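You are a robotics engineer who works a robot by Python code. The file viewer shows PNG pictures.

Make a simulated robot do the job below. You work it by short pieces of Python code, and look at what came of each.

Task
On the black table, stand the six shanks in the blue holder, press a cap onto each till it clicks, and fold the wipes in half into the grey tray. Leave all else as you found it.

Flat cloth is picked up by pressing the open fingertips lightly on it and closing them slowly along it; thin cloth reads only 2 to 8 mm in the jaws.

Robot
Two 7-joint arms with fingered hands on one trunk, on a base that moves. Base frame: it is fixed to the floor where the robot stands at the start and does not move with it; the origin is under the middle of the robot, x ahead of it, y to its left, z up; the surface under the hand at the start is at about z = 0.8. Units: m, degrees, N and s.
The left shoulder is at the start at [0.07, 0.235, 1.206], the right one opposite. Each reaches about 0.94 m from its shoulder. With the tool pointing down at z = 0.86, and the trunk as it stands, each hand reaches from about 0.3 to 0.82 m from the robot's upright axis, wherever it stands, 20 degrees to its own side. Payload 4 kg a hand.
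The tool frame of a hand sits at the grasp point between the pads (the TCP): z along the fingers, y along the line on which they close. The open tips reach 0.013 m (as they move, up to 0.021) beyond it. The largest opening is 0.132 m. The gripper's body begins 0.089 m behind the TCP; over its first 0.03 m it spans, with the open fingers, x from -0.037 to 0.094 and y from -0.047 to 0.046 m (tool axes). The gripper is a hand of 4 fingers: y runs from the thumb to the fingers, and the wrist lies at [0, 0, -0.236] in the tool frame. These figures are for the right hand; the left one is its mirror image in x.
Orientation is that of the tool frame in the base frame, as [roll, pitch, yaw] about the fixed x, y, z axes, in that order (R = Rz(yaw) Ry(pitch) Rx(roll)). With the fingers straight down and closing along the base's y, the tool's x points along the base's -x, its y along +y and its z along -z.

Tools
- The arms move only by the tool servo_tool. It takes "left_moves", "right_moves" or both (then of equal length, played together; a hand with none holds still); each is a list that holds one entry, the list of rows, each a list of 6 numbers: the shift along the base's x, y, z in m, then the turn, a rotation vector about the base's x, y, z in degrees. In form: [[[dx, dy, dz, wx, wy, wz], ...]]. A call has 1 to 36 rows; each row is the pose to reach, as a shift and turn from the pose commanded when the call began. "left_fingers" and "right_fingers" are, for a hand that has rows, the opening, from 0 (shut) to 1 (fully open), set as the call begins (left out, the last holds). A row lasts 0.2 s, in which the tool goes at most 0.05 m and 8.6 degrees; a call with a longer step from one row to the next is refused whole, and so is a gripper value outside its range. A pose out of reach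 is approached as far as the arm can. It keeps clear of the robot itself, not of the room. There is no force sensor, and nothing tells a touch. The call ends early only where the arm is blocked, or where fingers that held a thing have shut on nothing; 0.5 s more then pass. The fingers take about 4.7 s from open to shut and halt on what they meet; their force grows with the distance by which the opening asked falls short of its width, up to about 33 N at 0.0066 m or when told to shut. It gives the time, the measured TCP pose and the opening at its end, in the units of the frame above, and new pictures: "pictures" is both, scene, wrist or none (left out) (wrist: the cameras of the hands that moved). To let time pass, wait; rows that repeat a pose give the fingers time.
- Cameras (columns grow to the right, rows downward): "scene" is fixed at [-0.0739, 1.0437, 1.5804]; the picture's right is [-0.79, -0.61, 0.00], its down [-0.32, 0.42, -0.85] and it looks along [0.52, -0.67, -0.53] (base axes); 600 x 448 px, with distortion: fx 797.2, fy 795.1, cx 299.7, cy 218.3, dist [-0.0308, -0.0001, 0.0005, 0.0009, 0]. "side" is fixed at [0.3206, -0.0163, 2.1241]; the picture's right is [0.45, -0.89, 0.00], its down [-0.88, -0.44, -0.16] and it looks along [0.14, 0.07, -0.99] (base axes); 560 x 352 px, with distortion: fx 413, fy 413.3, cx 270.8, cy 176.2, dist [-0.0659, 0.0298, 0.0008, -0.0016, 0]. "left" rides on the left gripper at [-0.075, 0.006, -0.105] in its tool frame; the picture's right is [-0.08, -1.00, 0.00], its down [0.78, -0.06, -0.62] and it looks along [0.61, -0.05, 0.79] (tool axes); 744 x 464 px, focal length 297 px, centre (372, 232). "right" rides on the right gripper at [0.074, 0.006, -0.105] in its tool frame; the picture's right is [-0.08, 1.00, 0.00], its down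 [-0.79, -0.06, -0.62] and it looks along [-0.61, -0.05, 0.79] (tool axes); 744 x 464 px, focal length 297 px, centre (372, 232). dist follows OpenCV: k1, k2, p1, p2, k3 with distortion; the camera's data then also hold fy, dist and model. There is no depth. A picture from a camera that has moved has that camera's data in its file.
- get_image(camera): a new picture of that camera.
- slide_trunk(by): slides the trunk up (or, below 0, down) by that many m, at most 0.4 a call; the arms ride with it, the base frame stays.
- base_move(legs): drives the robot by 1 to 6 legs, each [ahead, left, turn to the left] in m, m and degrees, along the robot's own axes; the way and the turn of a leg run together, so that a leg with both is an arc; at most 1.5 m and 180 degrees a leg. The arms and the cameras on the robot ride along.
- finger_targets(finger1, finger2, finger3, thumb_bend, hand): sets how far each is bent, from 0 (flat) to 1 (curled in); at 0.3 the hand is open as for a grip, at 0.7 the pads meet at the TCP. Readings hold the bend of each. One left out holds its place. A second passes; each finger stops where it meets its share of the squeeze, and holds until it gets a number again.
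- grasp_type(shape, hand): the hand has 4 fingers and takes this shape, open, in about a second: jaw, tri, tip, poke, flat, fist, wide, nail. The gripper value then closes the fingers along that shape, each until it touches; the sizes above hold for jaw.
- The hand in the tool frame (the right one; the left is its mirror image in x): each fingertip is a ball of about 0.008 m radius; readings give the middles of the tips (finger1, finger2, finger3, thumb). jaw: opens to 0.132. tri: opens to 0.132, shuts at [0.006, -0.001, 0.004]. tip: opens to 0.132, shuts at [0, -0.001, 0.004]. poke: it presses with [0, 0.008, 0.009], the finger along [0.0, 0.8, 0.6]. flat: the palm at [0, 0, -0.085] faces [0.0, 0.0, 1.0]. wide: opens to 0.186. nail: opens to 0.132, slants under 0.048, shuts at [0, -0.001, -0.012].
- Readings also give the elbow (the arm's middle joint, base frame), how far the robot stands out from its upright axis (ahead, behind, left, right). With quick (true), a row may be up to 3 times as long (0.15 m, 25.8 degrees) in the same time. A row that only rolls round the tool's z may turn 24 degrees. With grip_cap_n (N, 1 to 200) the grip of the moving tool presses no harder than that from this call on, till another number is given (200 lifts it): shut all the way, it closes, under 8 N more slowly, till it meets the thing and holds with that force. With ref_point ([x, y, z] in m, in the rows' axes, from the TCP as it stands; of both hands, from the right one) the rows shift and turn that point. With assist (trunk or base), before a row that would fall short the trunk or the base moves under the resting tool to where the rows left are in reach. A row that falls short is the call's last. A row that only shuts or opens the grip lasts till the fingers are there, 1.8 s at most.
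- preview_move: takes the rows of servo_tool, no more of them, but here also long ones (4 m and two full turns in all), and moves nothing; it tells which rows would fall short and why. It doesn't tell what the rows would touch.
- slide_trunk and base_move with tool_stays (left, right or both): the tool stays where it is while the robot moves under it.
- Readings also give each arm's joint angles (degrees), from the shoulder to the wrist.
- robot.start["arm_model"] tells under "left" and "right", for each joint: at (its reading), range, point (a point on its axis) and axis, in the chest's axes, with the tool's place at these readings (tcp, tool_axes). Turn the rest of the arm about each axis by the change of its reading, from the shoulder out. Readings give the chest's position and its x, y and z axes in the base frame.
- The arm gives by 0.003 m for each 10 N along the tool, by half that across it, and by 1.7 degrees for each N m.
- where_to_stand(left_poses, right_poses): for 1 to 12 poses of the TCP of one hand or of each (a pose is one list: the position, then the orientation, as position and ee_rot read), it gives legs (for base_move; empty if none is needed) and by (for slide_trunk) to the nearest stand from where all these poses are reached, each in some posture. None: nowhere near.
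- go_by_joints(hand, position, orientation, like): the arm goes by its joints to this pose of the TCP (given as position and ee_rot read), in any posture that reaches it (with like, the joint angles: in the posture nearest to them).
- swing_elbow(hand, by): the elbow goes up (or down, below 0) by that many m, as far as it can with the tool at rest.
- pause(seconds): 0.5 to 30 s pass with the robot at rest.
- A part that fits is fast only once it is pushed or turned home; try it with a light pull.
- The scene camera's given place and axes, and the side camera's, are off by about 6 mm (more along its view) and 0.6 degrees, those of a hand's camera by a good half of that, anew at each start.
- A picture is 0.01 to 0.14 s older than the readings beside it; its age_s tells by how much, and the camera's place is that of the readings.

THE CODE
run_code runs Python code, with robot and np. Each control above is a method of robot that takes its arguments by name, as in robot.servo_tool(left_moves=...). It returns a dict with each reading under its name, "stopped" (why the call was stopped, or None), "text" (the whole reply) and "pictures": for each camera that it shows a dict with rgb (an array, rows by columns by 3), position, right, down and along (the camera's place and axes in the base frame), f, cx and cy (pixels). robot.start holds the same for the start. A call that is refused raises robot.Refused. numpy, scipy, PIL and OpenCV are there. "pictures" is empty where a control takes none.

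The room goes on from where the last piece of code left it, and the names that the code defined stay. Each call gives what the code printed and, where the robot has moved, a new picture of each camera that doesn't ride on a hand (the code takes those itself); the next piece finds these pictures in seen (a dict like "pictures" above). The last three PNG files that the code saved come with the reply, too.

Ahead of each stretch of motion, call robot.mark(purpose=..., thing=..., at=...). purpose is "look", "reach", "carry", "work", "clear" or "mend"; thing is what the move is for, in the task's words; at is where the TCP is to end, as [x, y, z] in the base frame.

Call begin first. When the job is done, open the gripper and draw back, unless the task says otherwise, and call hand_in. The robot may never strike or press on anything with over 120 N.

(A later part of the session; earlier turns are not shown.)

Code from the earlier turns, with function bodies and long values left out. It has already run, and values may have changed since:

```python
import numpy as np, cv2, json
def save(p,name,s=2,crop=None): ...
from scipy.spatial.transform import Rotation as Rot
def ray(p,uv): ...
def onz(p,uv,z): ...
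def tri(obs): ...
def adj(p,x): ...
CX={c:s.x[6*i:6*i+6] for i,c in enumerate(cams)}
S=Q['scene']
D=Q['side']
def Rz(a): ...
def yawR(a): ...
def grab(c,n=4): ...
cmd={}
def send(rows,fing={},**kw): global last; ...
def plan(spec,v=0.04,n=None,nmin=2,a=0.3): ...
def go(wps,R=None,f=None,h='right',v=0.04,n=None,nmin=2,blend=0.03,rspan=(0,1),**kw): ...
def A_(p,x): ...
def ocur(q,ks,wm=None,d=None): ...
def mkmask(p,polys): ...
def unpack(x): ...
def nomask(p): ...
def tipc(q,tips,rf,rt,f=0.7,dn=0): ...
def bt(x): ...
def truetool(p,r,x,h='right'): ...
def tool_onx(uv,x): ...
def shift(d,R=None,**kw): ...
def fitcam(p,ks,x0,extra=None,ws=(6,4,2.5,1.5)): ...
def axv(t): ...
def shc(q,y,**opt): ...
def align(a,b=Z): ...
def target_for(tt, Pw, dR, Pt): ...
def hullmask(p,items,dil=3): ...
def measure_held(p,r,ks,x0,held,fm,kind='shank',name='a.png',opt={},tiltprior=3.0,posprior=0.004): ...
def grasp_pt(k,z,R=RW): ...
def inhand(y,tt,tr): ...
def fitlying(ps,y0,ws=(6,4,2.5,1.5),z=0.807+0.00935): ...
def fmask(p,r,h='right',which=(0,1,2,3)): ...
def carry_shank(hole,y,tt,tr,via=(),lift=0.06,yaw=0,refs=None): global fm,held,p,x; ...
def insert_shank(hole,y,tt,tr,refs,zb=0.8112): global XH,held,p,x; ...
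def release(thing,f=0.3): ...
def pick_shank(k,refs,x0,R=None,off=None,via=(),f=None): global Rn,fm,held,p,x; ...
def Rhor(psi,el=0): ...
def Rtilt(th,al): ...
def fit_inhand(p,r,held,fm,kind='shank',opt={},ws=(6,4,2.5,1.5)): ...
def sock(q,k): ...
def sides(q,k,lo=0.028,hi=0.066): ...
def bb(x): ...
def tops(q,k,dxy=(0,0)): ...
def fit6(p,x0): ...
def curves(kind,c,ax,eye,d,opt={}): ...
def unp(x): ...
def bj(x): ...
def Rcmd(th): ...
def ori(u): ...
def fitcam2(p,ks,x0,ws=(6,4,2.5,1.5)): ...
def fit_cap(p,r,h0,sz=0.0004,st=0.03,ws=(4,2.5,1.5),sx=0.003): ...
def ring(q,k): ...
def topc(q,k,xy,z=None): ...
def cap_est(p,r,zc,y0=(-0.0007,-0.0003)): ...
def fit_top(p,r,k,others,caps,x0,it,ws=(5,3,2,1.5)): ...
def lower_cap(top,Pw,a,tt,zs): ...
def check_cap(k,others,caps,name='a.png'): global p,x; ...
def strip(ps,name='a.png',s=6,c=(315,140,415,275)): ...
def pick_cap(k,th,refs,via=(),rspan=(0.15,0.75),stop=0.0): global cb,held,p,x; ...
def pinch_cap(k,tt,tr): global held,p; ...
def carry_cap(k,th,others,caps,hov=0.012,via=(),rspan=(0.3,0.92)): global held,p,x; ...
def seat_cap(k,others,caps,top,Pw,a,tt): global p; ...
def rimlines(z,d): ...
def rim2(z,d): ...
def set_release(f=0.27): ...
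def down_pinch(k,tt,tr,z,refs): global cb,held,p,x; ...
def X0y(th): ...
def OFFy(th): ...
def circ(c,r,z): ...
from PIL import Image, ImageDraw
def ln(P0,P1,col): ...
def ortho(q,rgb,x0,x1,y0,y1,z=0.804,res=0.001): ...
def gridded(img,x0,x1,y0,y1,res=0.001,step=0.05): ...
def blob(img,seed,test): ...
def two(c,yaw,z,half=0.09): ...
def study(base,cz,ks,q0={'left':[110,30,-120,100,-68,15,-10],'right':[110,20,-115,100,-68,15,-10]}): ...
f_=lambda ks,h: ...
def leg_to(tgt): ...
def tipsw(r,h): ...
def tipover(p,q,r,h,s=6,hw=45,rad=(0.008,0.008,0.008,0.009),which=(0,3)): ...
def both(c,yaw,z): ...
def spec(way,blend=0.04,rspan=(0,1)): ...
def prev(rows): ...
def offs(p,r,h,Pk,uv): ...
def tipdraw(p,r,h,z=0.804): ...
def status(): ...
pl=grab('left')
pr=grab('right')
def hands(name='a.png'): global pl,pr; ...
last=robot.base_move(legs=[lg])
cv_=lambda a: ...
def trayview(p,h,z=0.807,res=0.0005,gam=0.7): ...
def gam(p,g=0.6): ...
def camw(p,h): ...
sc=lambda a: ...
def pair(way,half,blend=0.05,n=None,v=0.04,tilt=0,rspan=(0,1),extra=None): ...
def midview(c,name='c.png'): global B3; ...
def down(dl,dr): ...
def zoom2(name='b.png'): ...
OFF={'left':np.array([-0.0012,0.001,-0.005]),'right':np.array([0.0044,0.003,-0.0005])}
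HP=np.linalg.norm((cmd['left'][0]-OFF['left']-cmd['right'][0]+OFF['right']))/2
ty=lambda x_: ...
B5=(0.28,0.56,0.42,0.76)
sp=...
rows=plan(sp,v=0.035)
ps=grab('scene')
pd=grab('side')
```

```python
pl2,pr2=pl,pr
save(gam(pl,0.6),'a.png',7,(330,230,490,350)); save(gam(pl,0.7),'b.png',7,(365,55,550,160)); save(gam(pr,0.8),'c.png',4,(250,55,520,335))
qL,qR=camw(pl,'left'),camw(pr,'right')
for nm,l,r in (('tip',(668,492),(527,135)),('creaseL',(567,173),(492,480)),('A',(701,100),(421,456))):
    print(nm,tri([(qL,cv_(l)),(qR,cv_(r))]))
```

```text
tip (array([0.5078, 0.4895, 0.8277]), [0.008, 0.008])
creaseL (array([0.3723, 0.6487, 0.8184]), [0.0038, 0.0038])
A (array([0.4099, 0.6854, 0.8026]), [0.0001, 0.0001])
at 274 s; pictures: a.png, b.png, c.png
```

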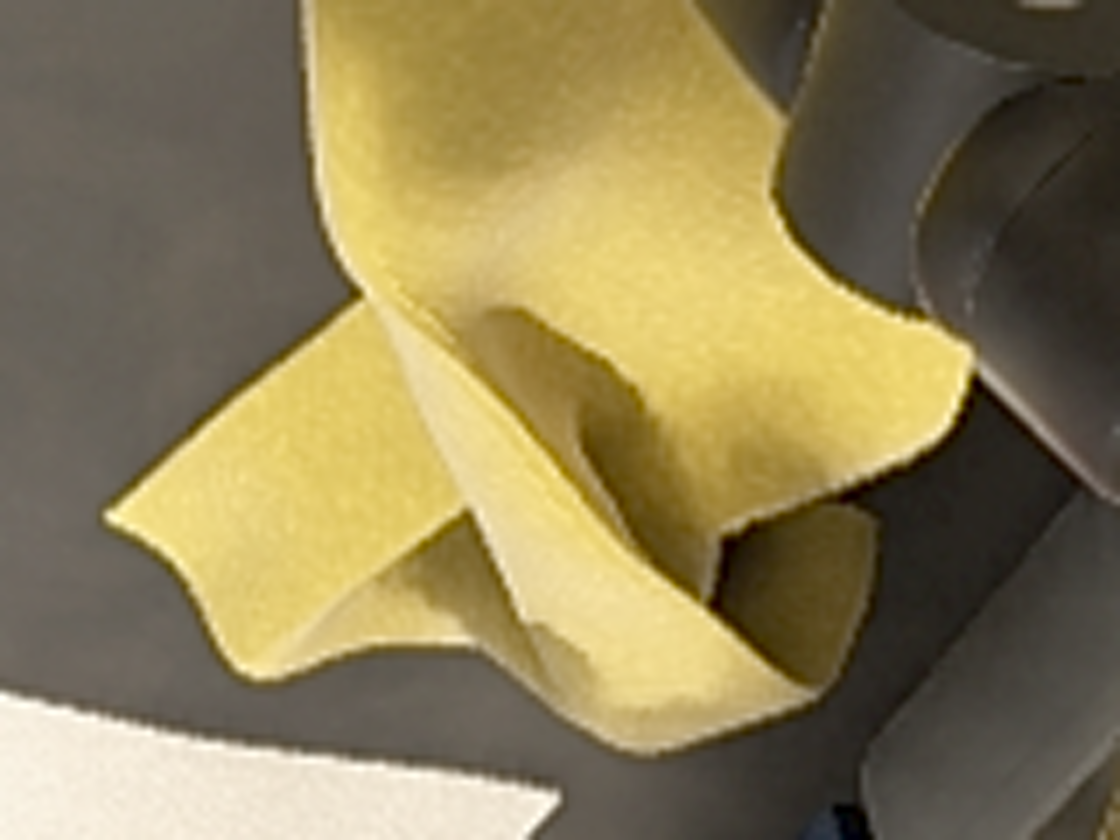

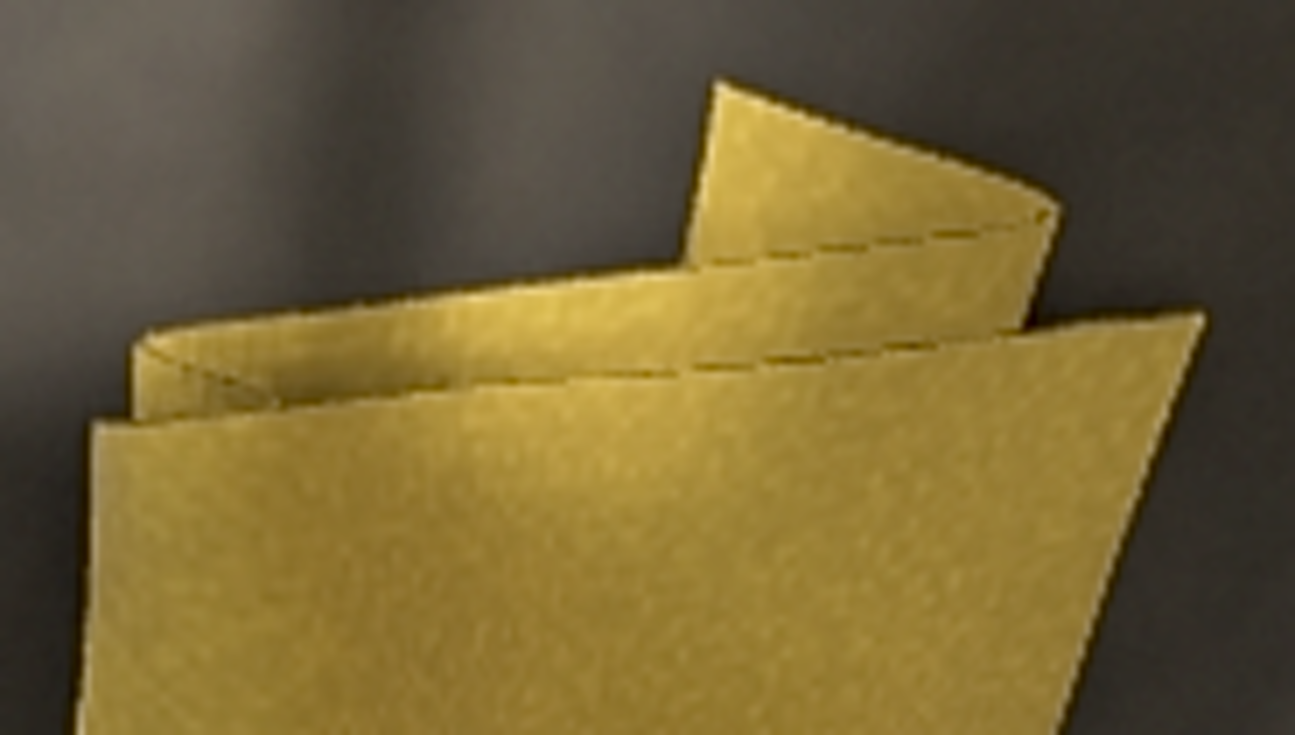

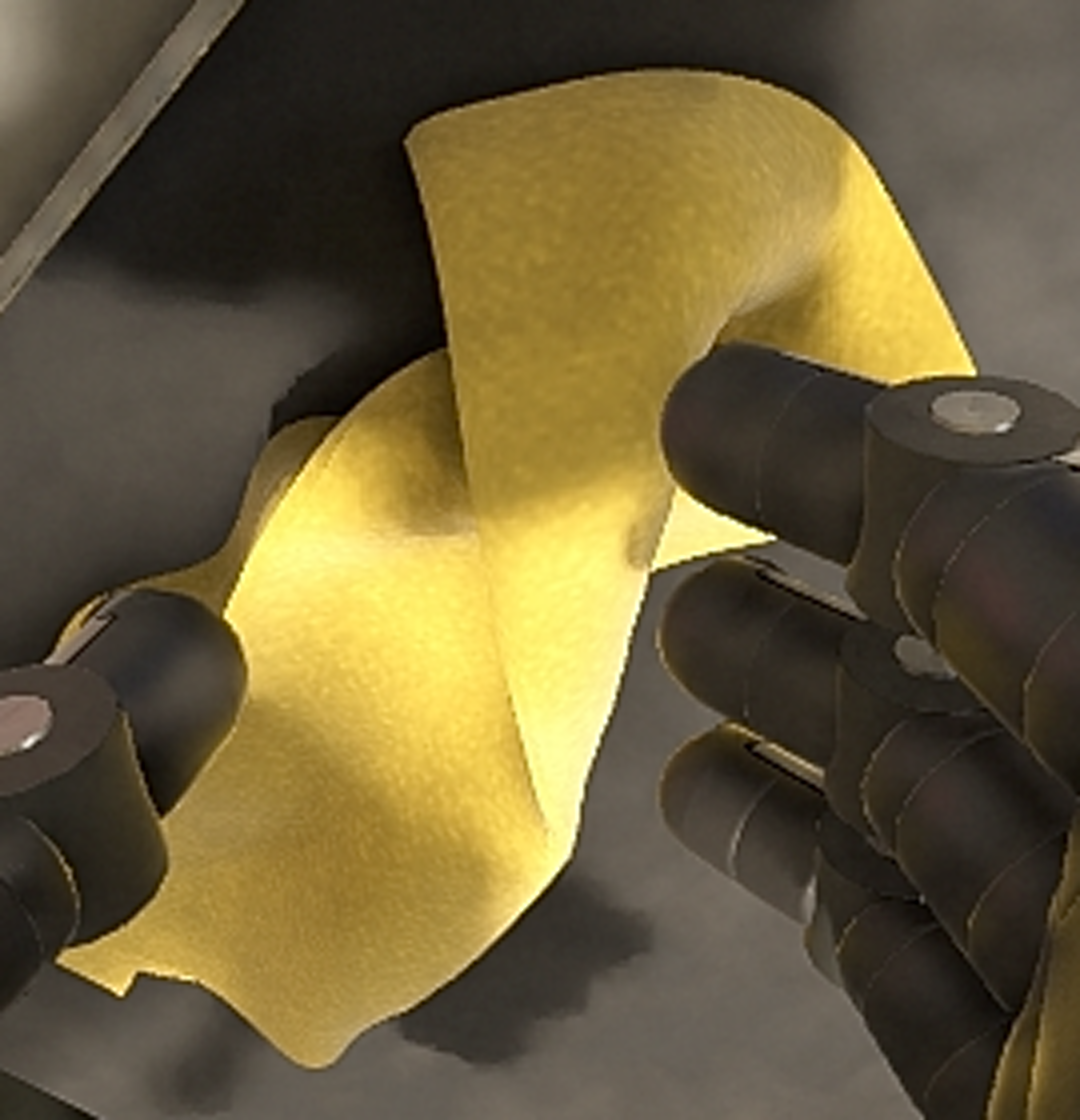

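```python
qS=adj(ps,CX['scene'])
sc7=lambda a:(np.array(a,float)+0.5)/7-0.5+[160,370]
zl=lambda a:(np.array(a,float)+0.5)/7-0.5+[330,230]
zr=lambda a:(np.array(a,float)+0.5)/4-0.5+[250,55]
print('tip',tri([(qS,sc7((393,150))),(qR,zr((406,140)))]),tri([(qL,zl((820,692))),(qR,zr((406,140)))]),tri([(qS,sc7((393,150))),(qL,zl((820,692)))]))
print('C',tri([(qS,sc7((905,345))),(qL,zl((103,515)))]))
def curve3(qa,pa,qb,pb):
    # for each point of curve a find the best match on polyline b
    pb=np.array(pb); t=np.r_[0,np.cumsum(np.linalg.norm(np.diff(pb,axis=0),axis=1))]; tt=np.linspace(0,t[-1],150); PB=np.c_[np.interp(tt,t,pb[:,0]),np.interp(tt,t,pb[:,1])]
    for u in pa:
        rs=[tri([(qa,u),(qb,v)]) for v in PB]; i=np.argmin([r[1][0]+r[1][1] for r in rs]); print('  ',rs[i][0].round(4),rs[i][1],i)
def onplane(qa,pa,qb,pb):
    # points of a on the plane through camera b and line b
    o,v0=ray(qb,pb[0]); _,v1=ray(qb,pb[1]); n=np.cross(v0,v1)
    for u in pa:
        oa,va=ray(qa,u); print('  ',(oa+va*((o-oa)@n)/(va@n)).round(4))
print('crease (scene pts on right-cam plane)'); onplane(qS,[sc7(a) for a in ((393,150),(420,215),(445,265),(480,355),(520,440))],qR,[zr((406,140)),zr((480,540))])
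print('crease (left pts)'); onplane(qL,[zl(a) for a in ((820,692),(720,615),(635,550),(540,440),(450,350))],qR,[zr((406,140)),zr((480,540))])
print('side edge'); curve3(qR,[zr(a) for a in ((500,100),(600,75),(680,68),(780,90),(850,135),(900,225),(970,365))],qS,[sc7(a) for a in ((393,150),(470,128),(540,110),(590,122),(650,165),(740,193),(810,197),(850,270),(905,345))])
print('far edge'); curve3(qR,[zr(a) for a in ((445,350),(400,372),(335,420),(285,500),(230,610))],qS,[sc7(a) for a in ((440,265),(360,275),(300,295),(265,320),(230,395),(190,455),(115,545))])
```

```text
tip (array([0.5108, 0.4922, 0.8229]), [0.004, 0.004]) (array([0.5085, 0.4896, 0.8284]), [0.0074, 0.0074]) (array([0.4885, 0.5064, 0.8456]), [0.0016, 0.0016])
C (array([0.4059, 0.4605, 0.8078]), [0.0016, 0.0016])
crease (scene pts on right-cam plane)
   [0.4903 0.5065 0.8459]
   [0.4755 0.5154 0.845 ]
   [0.4622 0.5231 0.8464]
   [0.444  0.5342 0.8441]
   [0.424  0.5459 0.8452]
crease (left pts)
   [0.4844 0.5097 0.8479]
   [0.4643 0.5215 0.8498]
   [0.4486 0.5306 0.8513]
   [0.433  0.5403 0.8478]
   [0.4189 0.5488 0.8466]
side edge
   [0.5089 0.483  0.8188] [0.0001, 0.0001] 5
   [0.5028 0.4712 0.8182] [0.0002, 0.0002] 21
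   [0.4969 0.4627 0.8187] [0.0002, 0.0002] 34
   [0.4846 0.4536 0.8127] [0.0001, 0.0001] 55
   [0.4711 0.4484 0.8062] [0.0, 0.0] 75
   [0.4571 0.4492 0.8107] [0.0001, 0.0001] 88
   [0.4375 0.4515 0.8225] [0.0, 0.0] 105
far edge
   [0.4882 0.5107 0.8196] [0.0001, 0.0001] 15
   [0.4906 0.5172 0.8223] [0.0, 0.0] 26
   [0.4923 0.5285 0.826 ] [0.0, 0.0] 43
   [0.4894 0.5408 0.832 ] [0.0001, 0.0001] 57
   [0.4813 0.5618 0.832 ] [0.0, 0.0] 90
at 274 s; pictures: none, as the robot has not moved
```

```python
tg=np.array([0.480,0.502,0.837])+OFF['right']
robot.mark(purpose='mend',thing='yellow wipe',at=[float(v) for v in tg])
go([tg+[0,0,0.03],tg],R=yawR(147),v=0.025,blend=0.015,rspan=(0,0.5))
hands(); save(gam(pr,0.8),'b.png',4,(230,70,520,330))
```

```text
right t 275.7 pos [0.4843 0.5049 0.8365] err mm [-0.1 -0.1  0. ] rot [-0.1 -0.2  0.1] w 0.0428
at 276 s; pictures: scene, side, a.png, b.png
```

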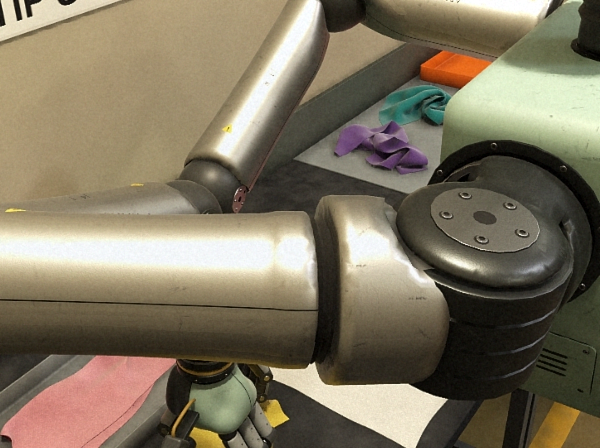

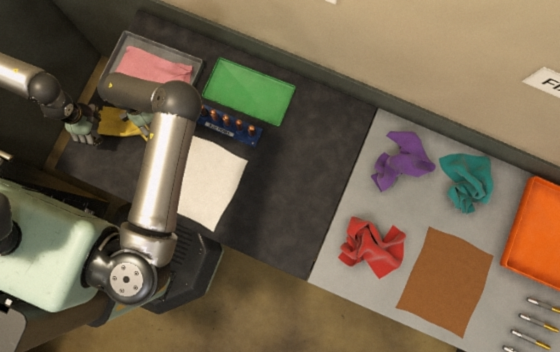

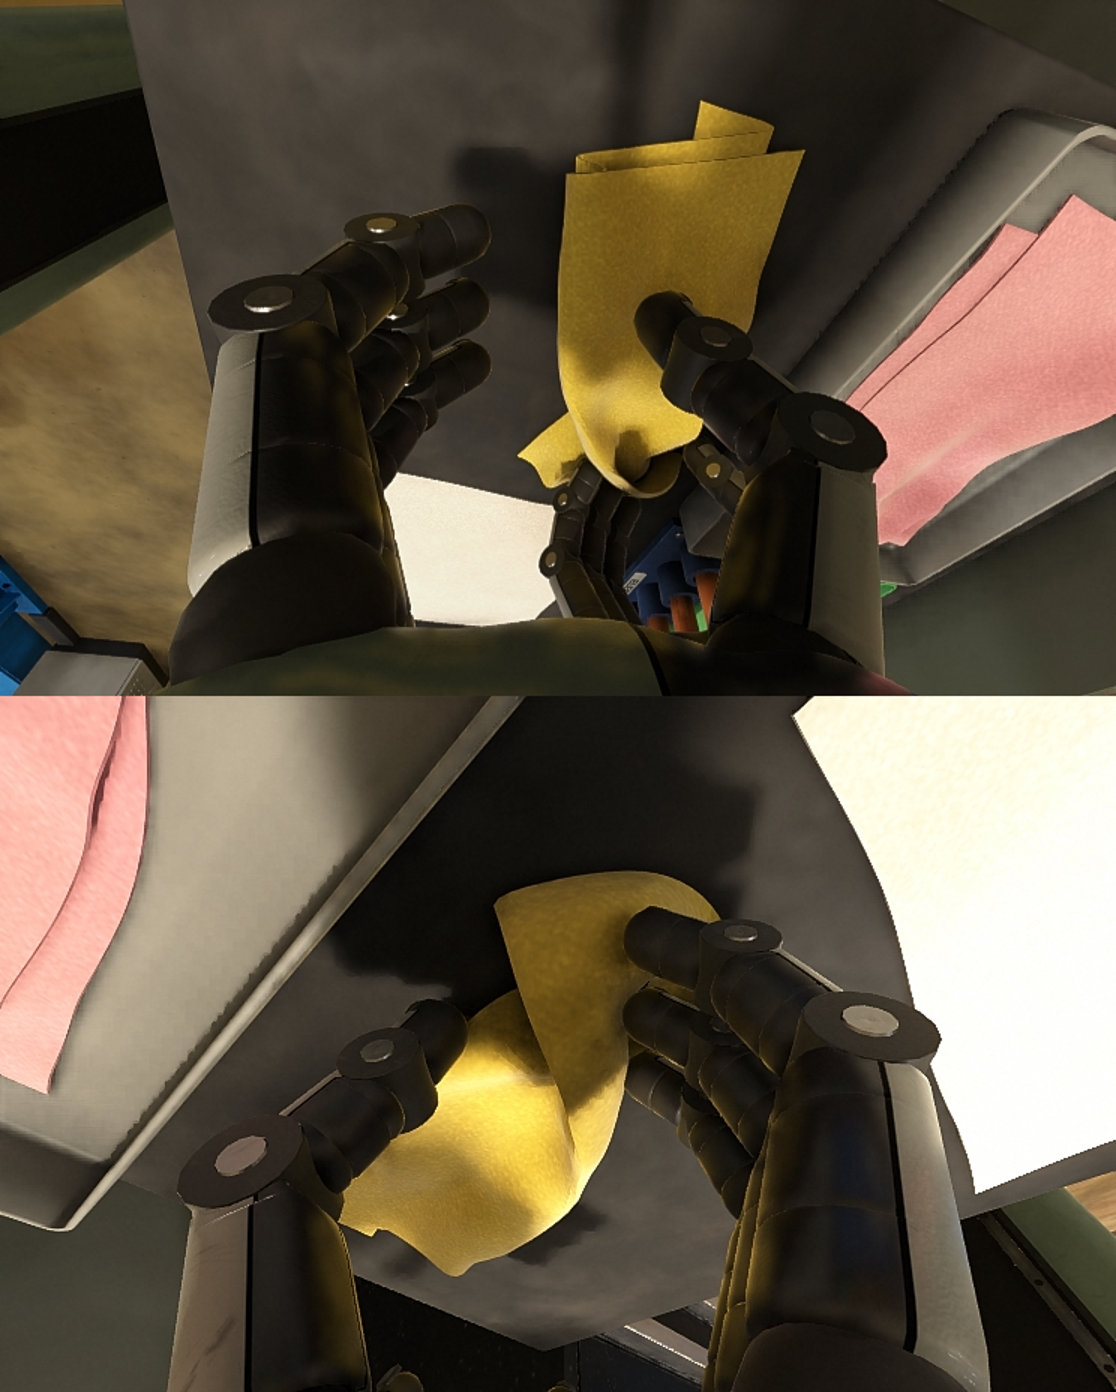

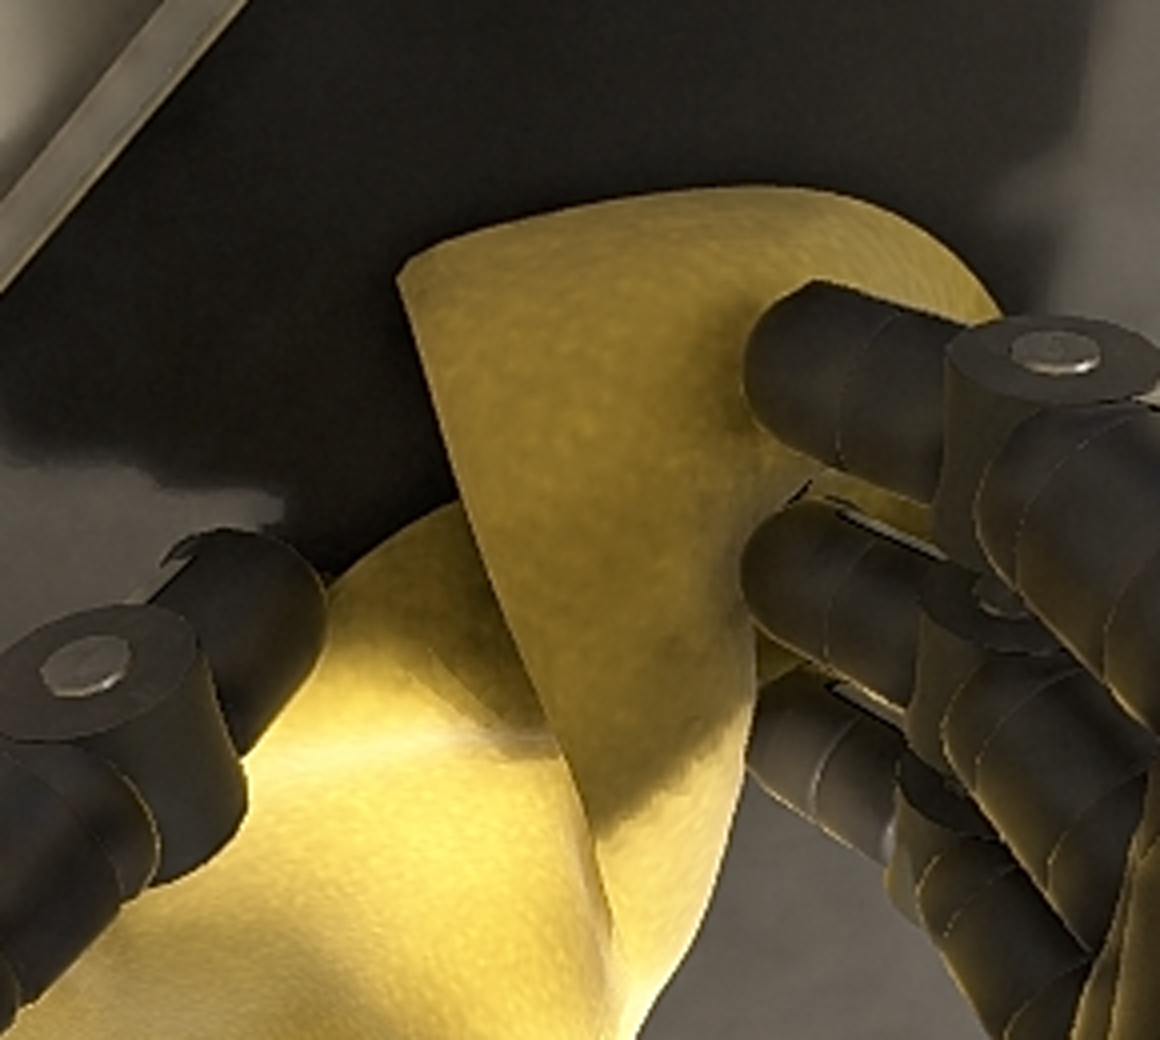

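```python
last=robot.finger_targets(finger1=0.69,finger2=0.77,finger3=0.69,thumb_bend=0.74,hand='right'); status(); print(last['clock'])
hands(); save(gam(pr,0.8),'b.png',4,(230,70,520,330))
```

```text
left [[-0.0224, 0.0306, 0.005], [-0.0002, 0.0306, 0.0047], [0.0225, 0.0295, 0.006], [0.0, -0.0313, 0.0035]] [0.57, 0.57, 0.57, 0.57]
right [[0.0231, 0.0095, 0.0057], [-0.0004, 0.0082, 0.002], [-0.0234, 0.0103, 0.0054], [-0.0006, -0.0086, 0.0028]] [0.68, 0.71, 0.69, 0.69]
276.8
at 277 s; pictures: scene, side, a.png, b.png
```

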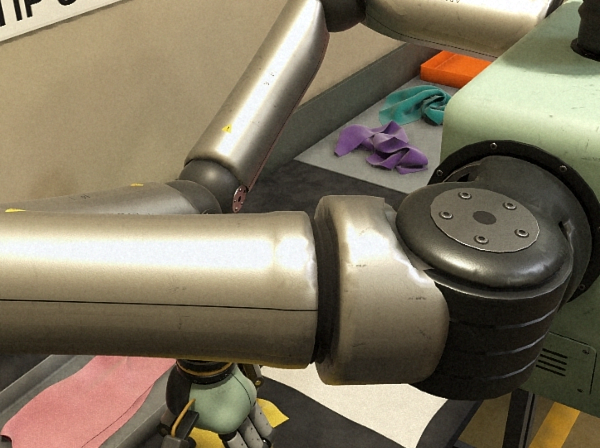

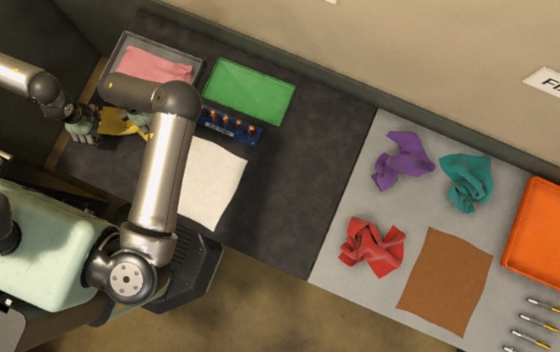

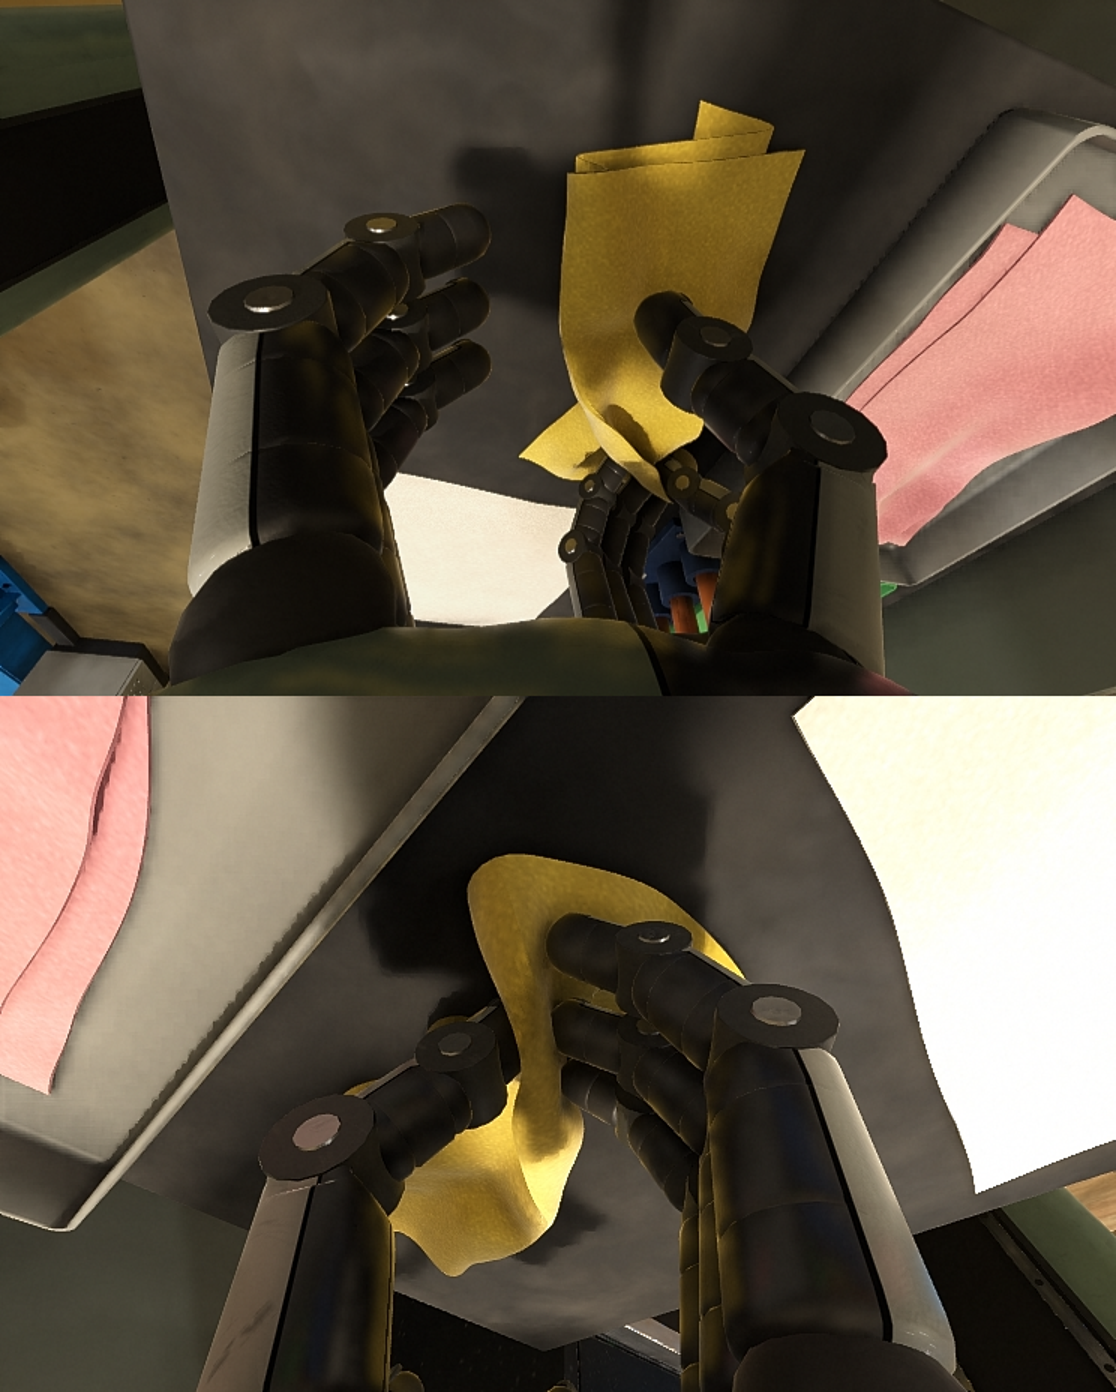

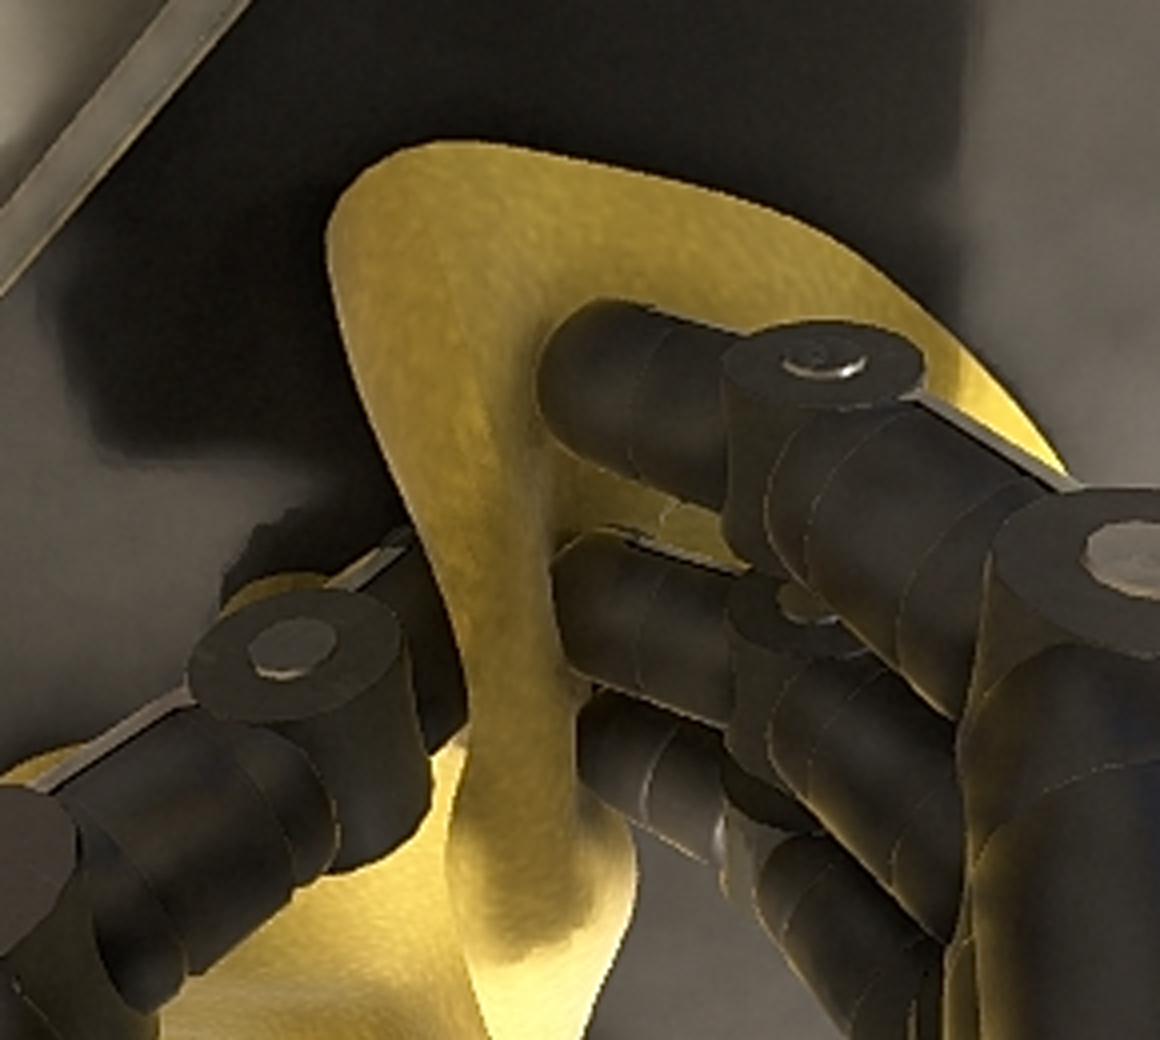

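```python
sp={'left':dict(wps=[np.array([0.38,0.65,0.90])+OFF['left']],R=yawR(100)),'right':dict(wps=[np.array([0.465,0.495,0.90])+OFF['right'],np.array([0.415,0.475,0.925])+OFF['right']],R=yawR(103),blend=0.03,rspan=(0.15,1))}
rows=plan(sp,v=0.025); print(len(rows['left']))
robot.mark(purpose='mend',thing='yellow wipe',at=[0.42,0.478,0.925])
send(rows); status(); hands()
```

```text
9
left t 279.0 pos [0.3796 0.6515 0.8953] err mm [0.8 0.5 0.3] rot [-0.1  0.2  0.1] w 0.0426
right t 279.0 pos [0.4205 0.4779 0.9241] err mm [ 1.1 -0.1 -0.4] rot [ 0.  -0.1  0.1] w 0.0151
left [[-0.0224, 0.0306, 0.005], [-0.0002, 0.0306, 0.0047], [0.0225, 0.0295, 0.006], [0.0, -0.0313, 0.0035]] [0.57, 0.57, 0.57, 0.57]
right [[0.0231, 0.0095, 0.0057], [-0.0004, 0.0082, 0.002], [-0.0234, 0.0103, 0.0054], [-0.0006, -0.0086, 0.0028]] [0.69, 0.71, 0.69, 0.69]
at 279 s; pictures: scene, side, a.png
```

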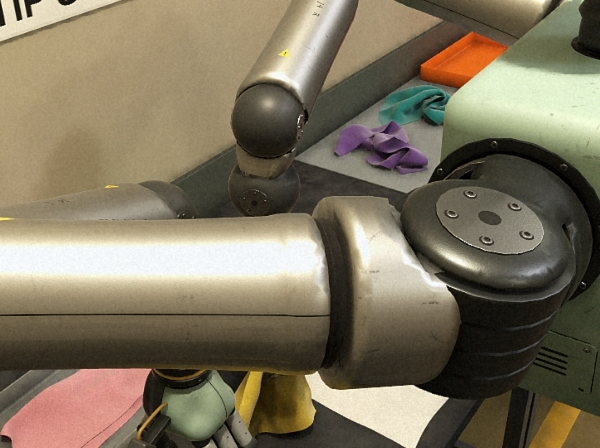

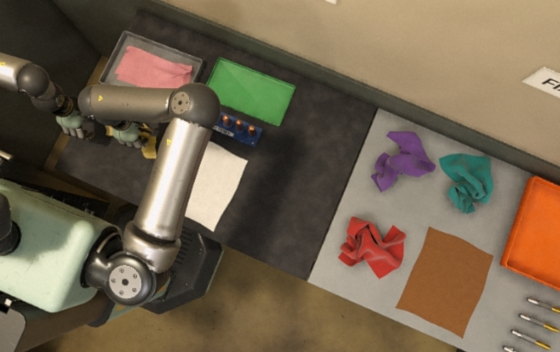

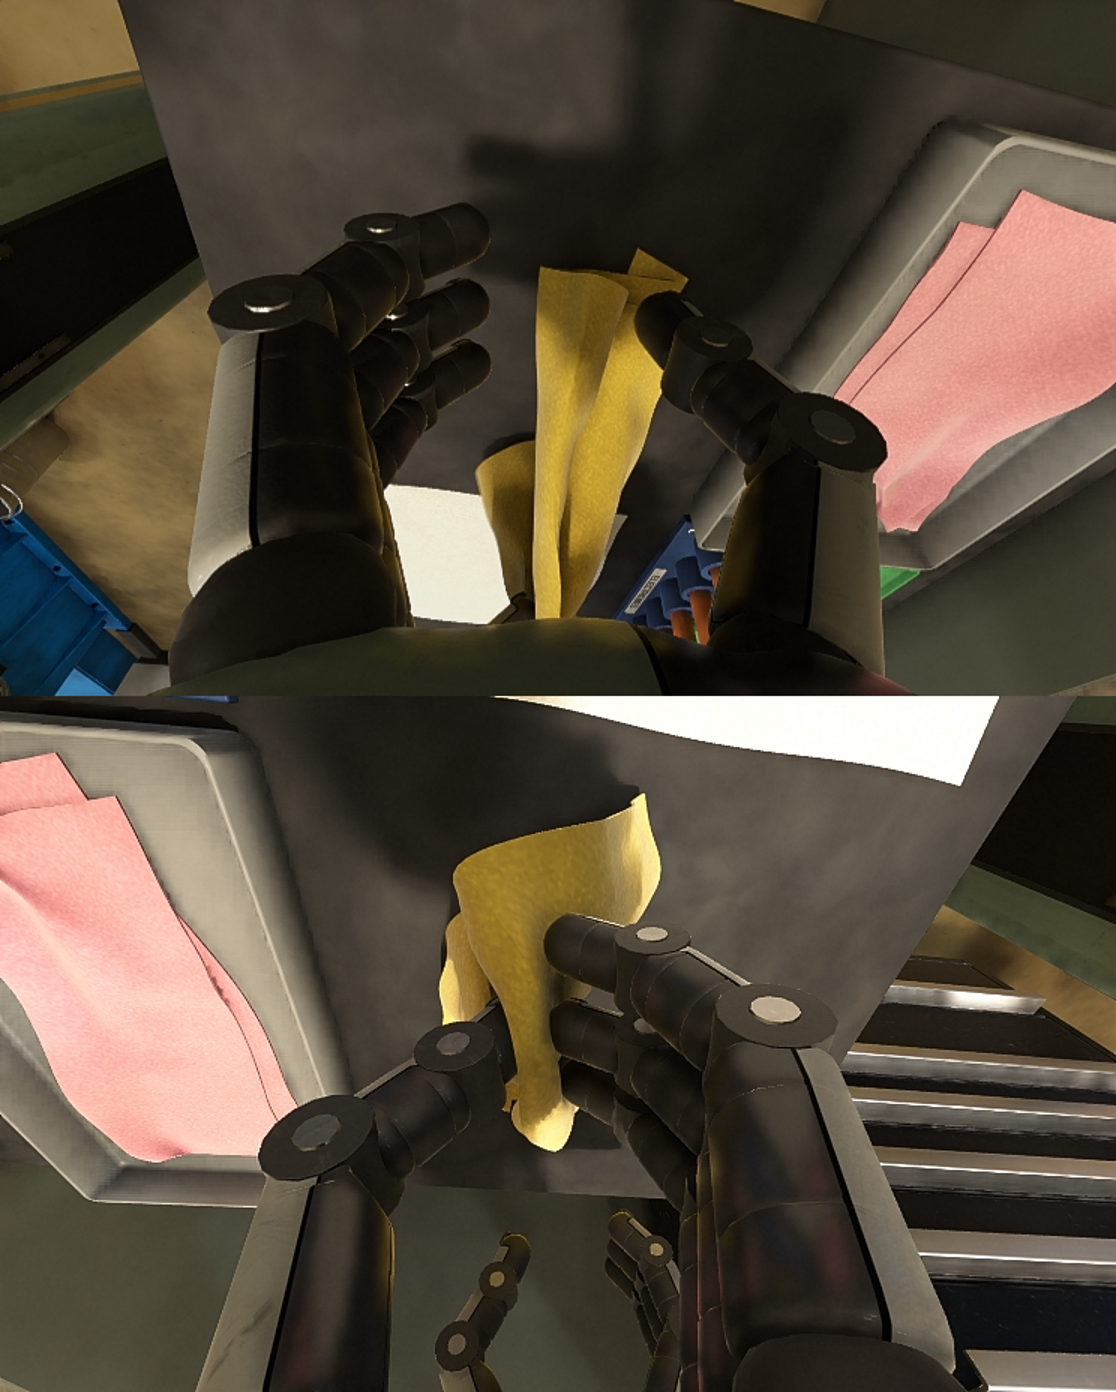

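```python
save(gam(pl,0.7),'a.png',5,(300,150,500,420)); save(gam(pr,0.8),'b.png',4,(260,50,480,330))
ps=grab('scene'); save(ps,'c.png',8,(215,355,335,448))
qL,qR=camw(pl,'left'),camw(pr,'right')
for nm,u in (('top fold',(539,267)),('fold2',(628,290)),('A',(638,248)),('A fold',(688,280))):
    print(nm,[onz(qL,cv_(u),z).round(3) for z in (0.806,0.815,0.825)])
```

```text
top fold [array([0.378, 0.618, 0.806]), array([0.377, 0.623, 0.815]), array([0.376, 0.628, 0.825])]
fold2 [array([0.425, 0.617, 0.806]), array([0.422, 0.622, 0.815]), array([0.419, 0.627, 0.825])]
A [array([0.422, 0.641, 0.806]), array([0.419, 0.644, 0.815]), array([0.416, 0.648, 0.825])]
A fold [array([0.453, 0.63 , 0.806]), array([0.449, 0.635, 0.815]), array([0.444, 0.639, 0.825])]
at 280 s; pictures: a.png, b.png, c.png
```

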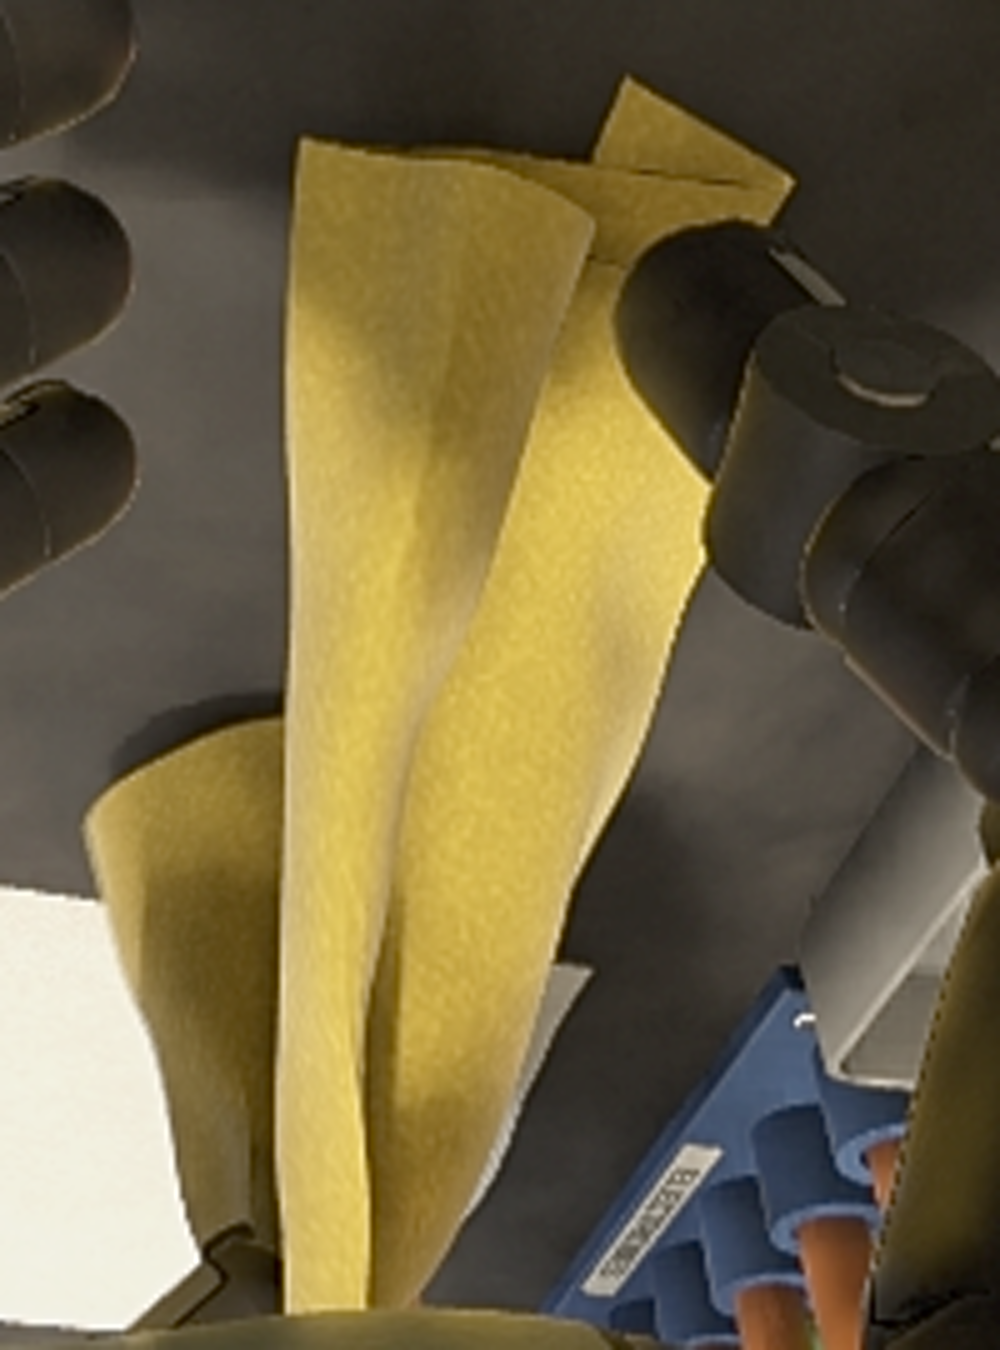

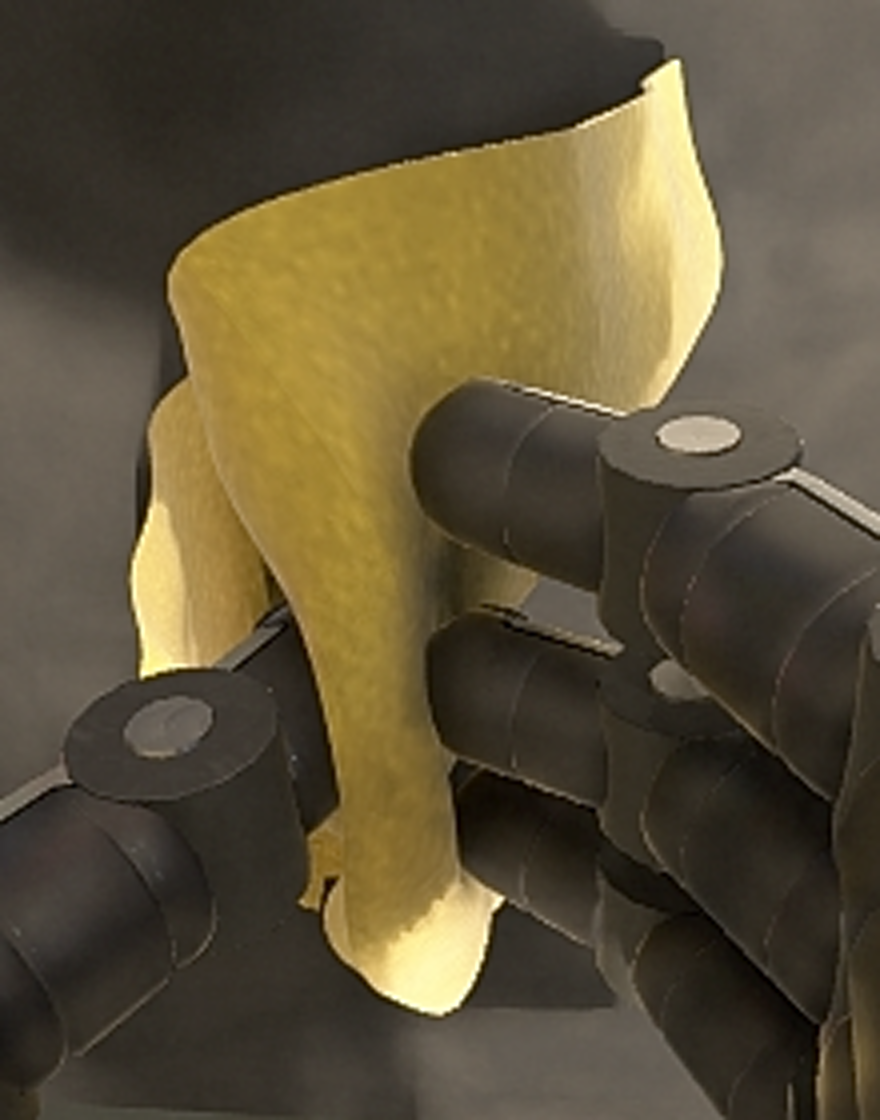

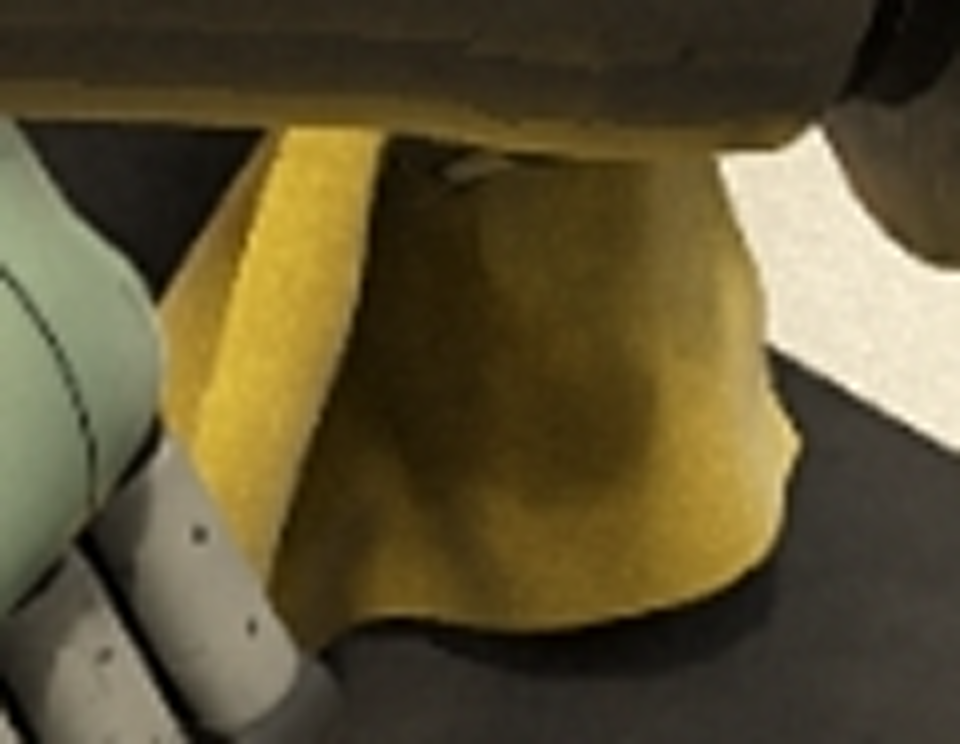

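```python
RL=lambda th,al:Rz(th-90)*Rot.from_rotvec([np.radians(-al),0,0])*yawR(90)
tg=np.array([0.392,0.668,0.842])+OFF['left']
rows=plan({'left':dict(wps=[tg],R=RL(98,25))},v=0.025); prev(rows)
robot.mark(purpose='mend',thing='yellow wipe',at=[0.395,0.60,0.835])
send(rows); hands(); save(gam(pl,0.7),'b.png',5,(280,150,520,420))
```

```text
every row is in reach
left fingertips at the last pose, as now bent (base frame): [[0.359, 0.683, 0.822], [0.362, 0.663, 0.832], [0.365, 0.642, 0.842], [0.422, 0.671, 0.833]]
left t 280.8 pos [0.3915 0.6693 0.8369] err mm [ 0.7  0.3 -0.1] rot [0.1 0.3 0.1] w 0.0426
at 281 s; pictures: scene, side, a.png, b.png
```

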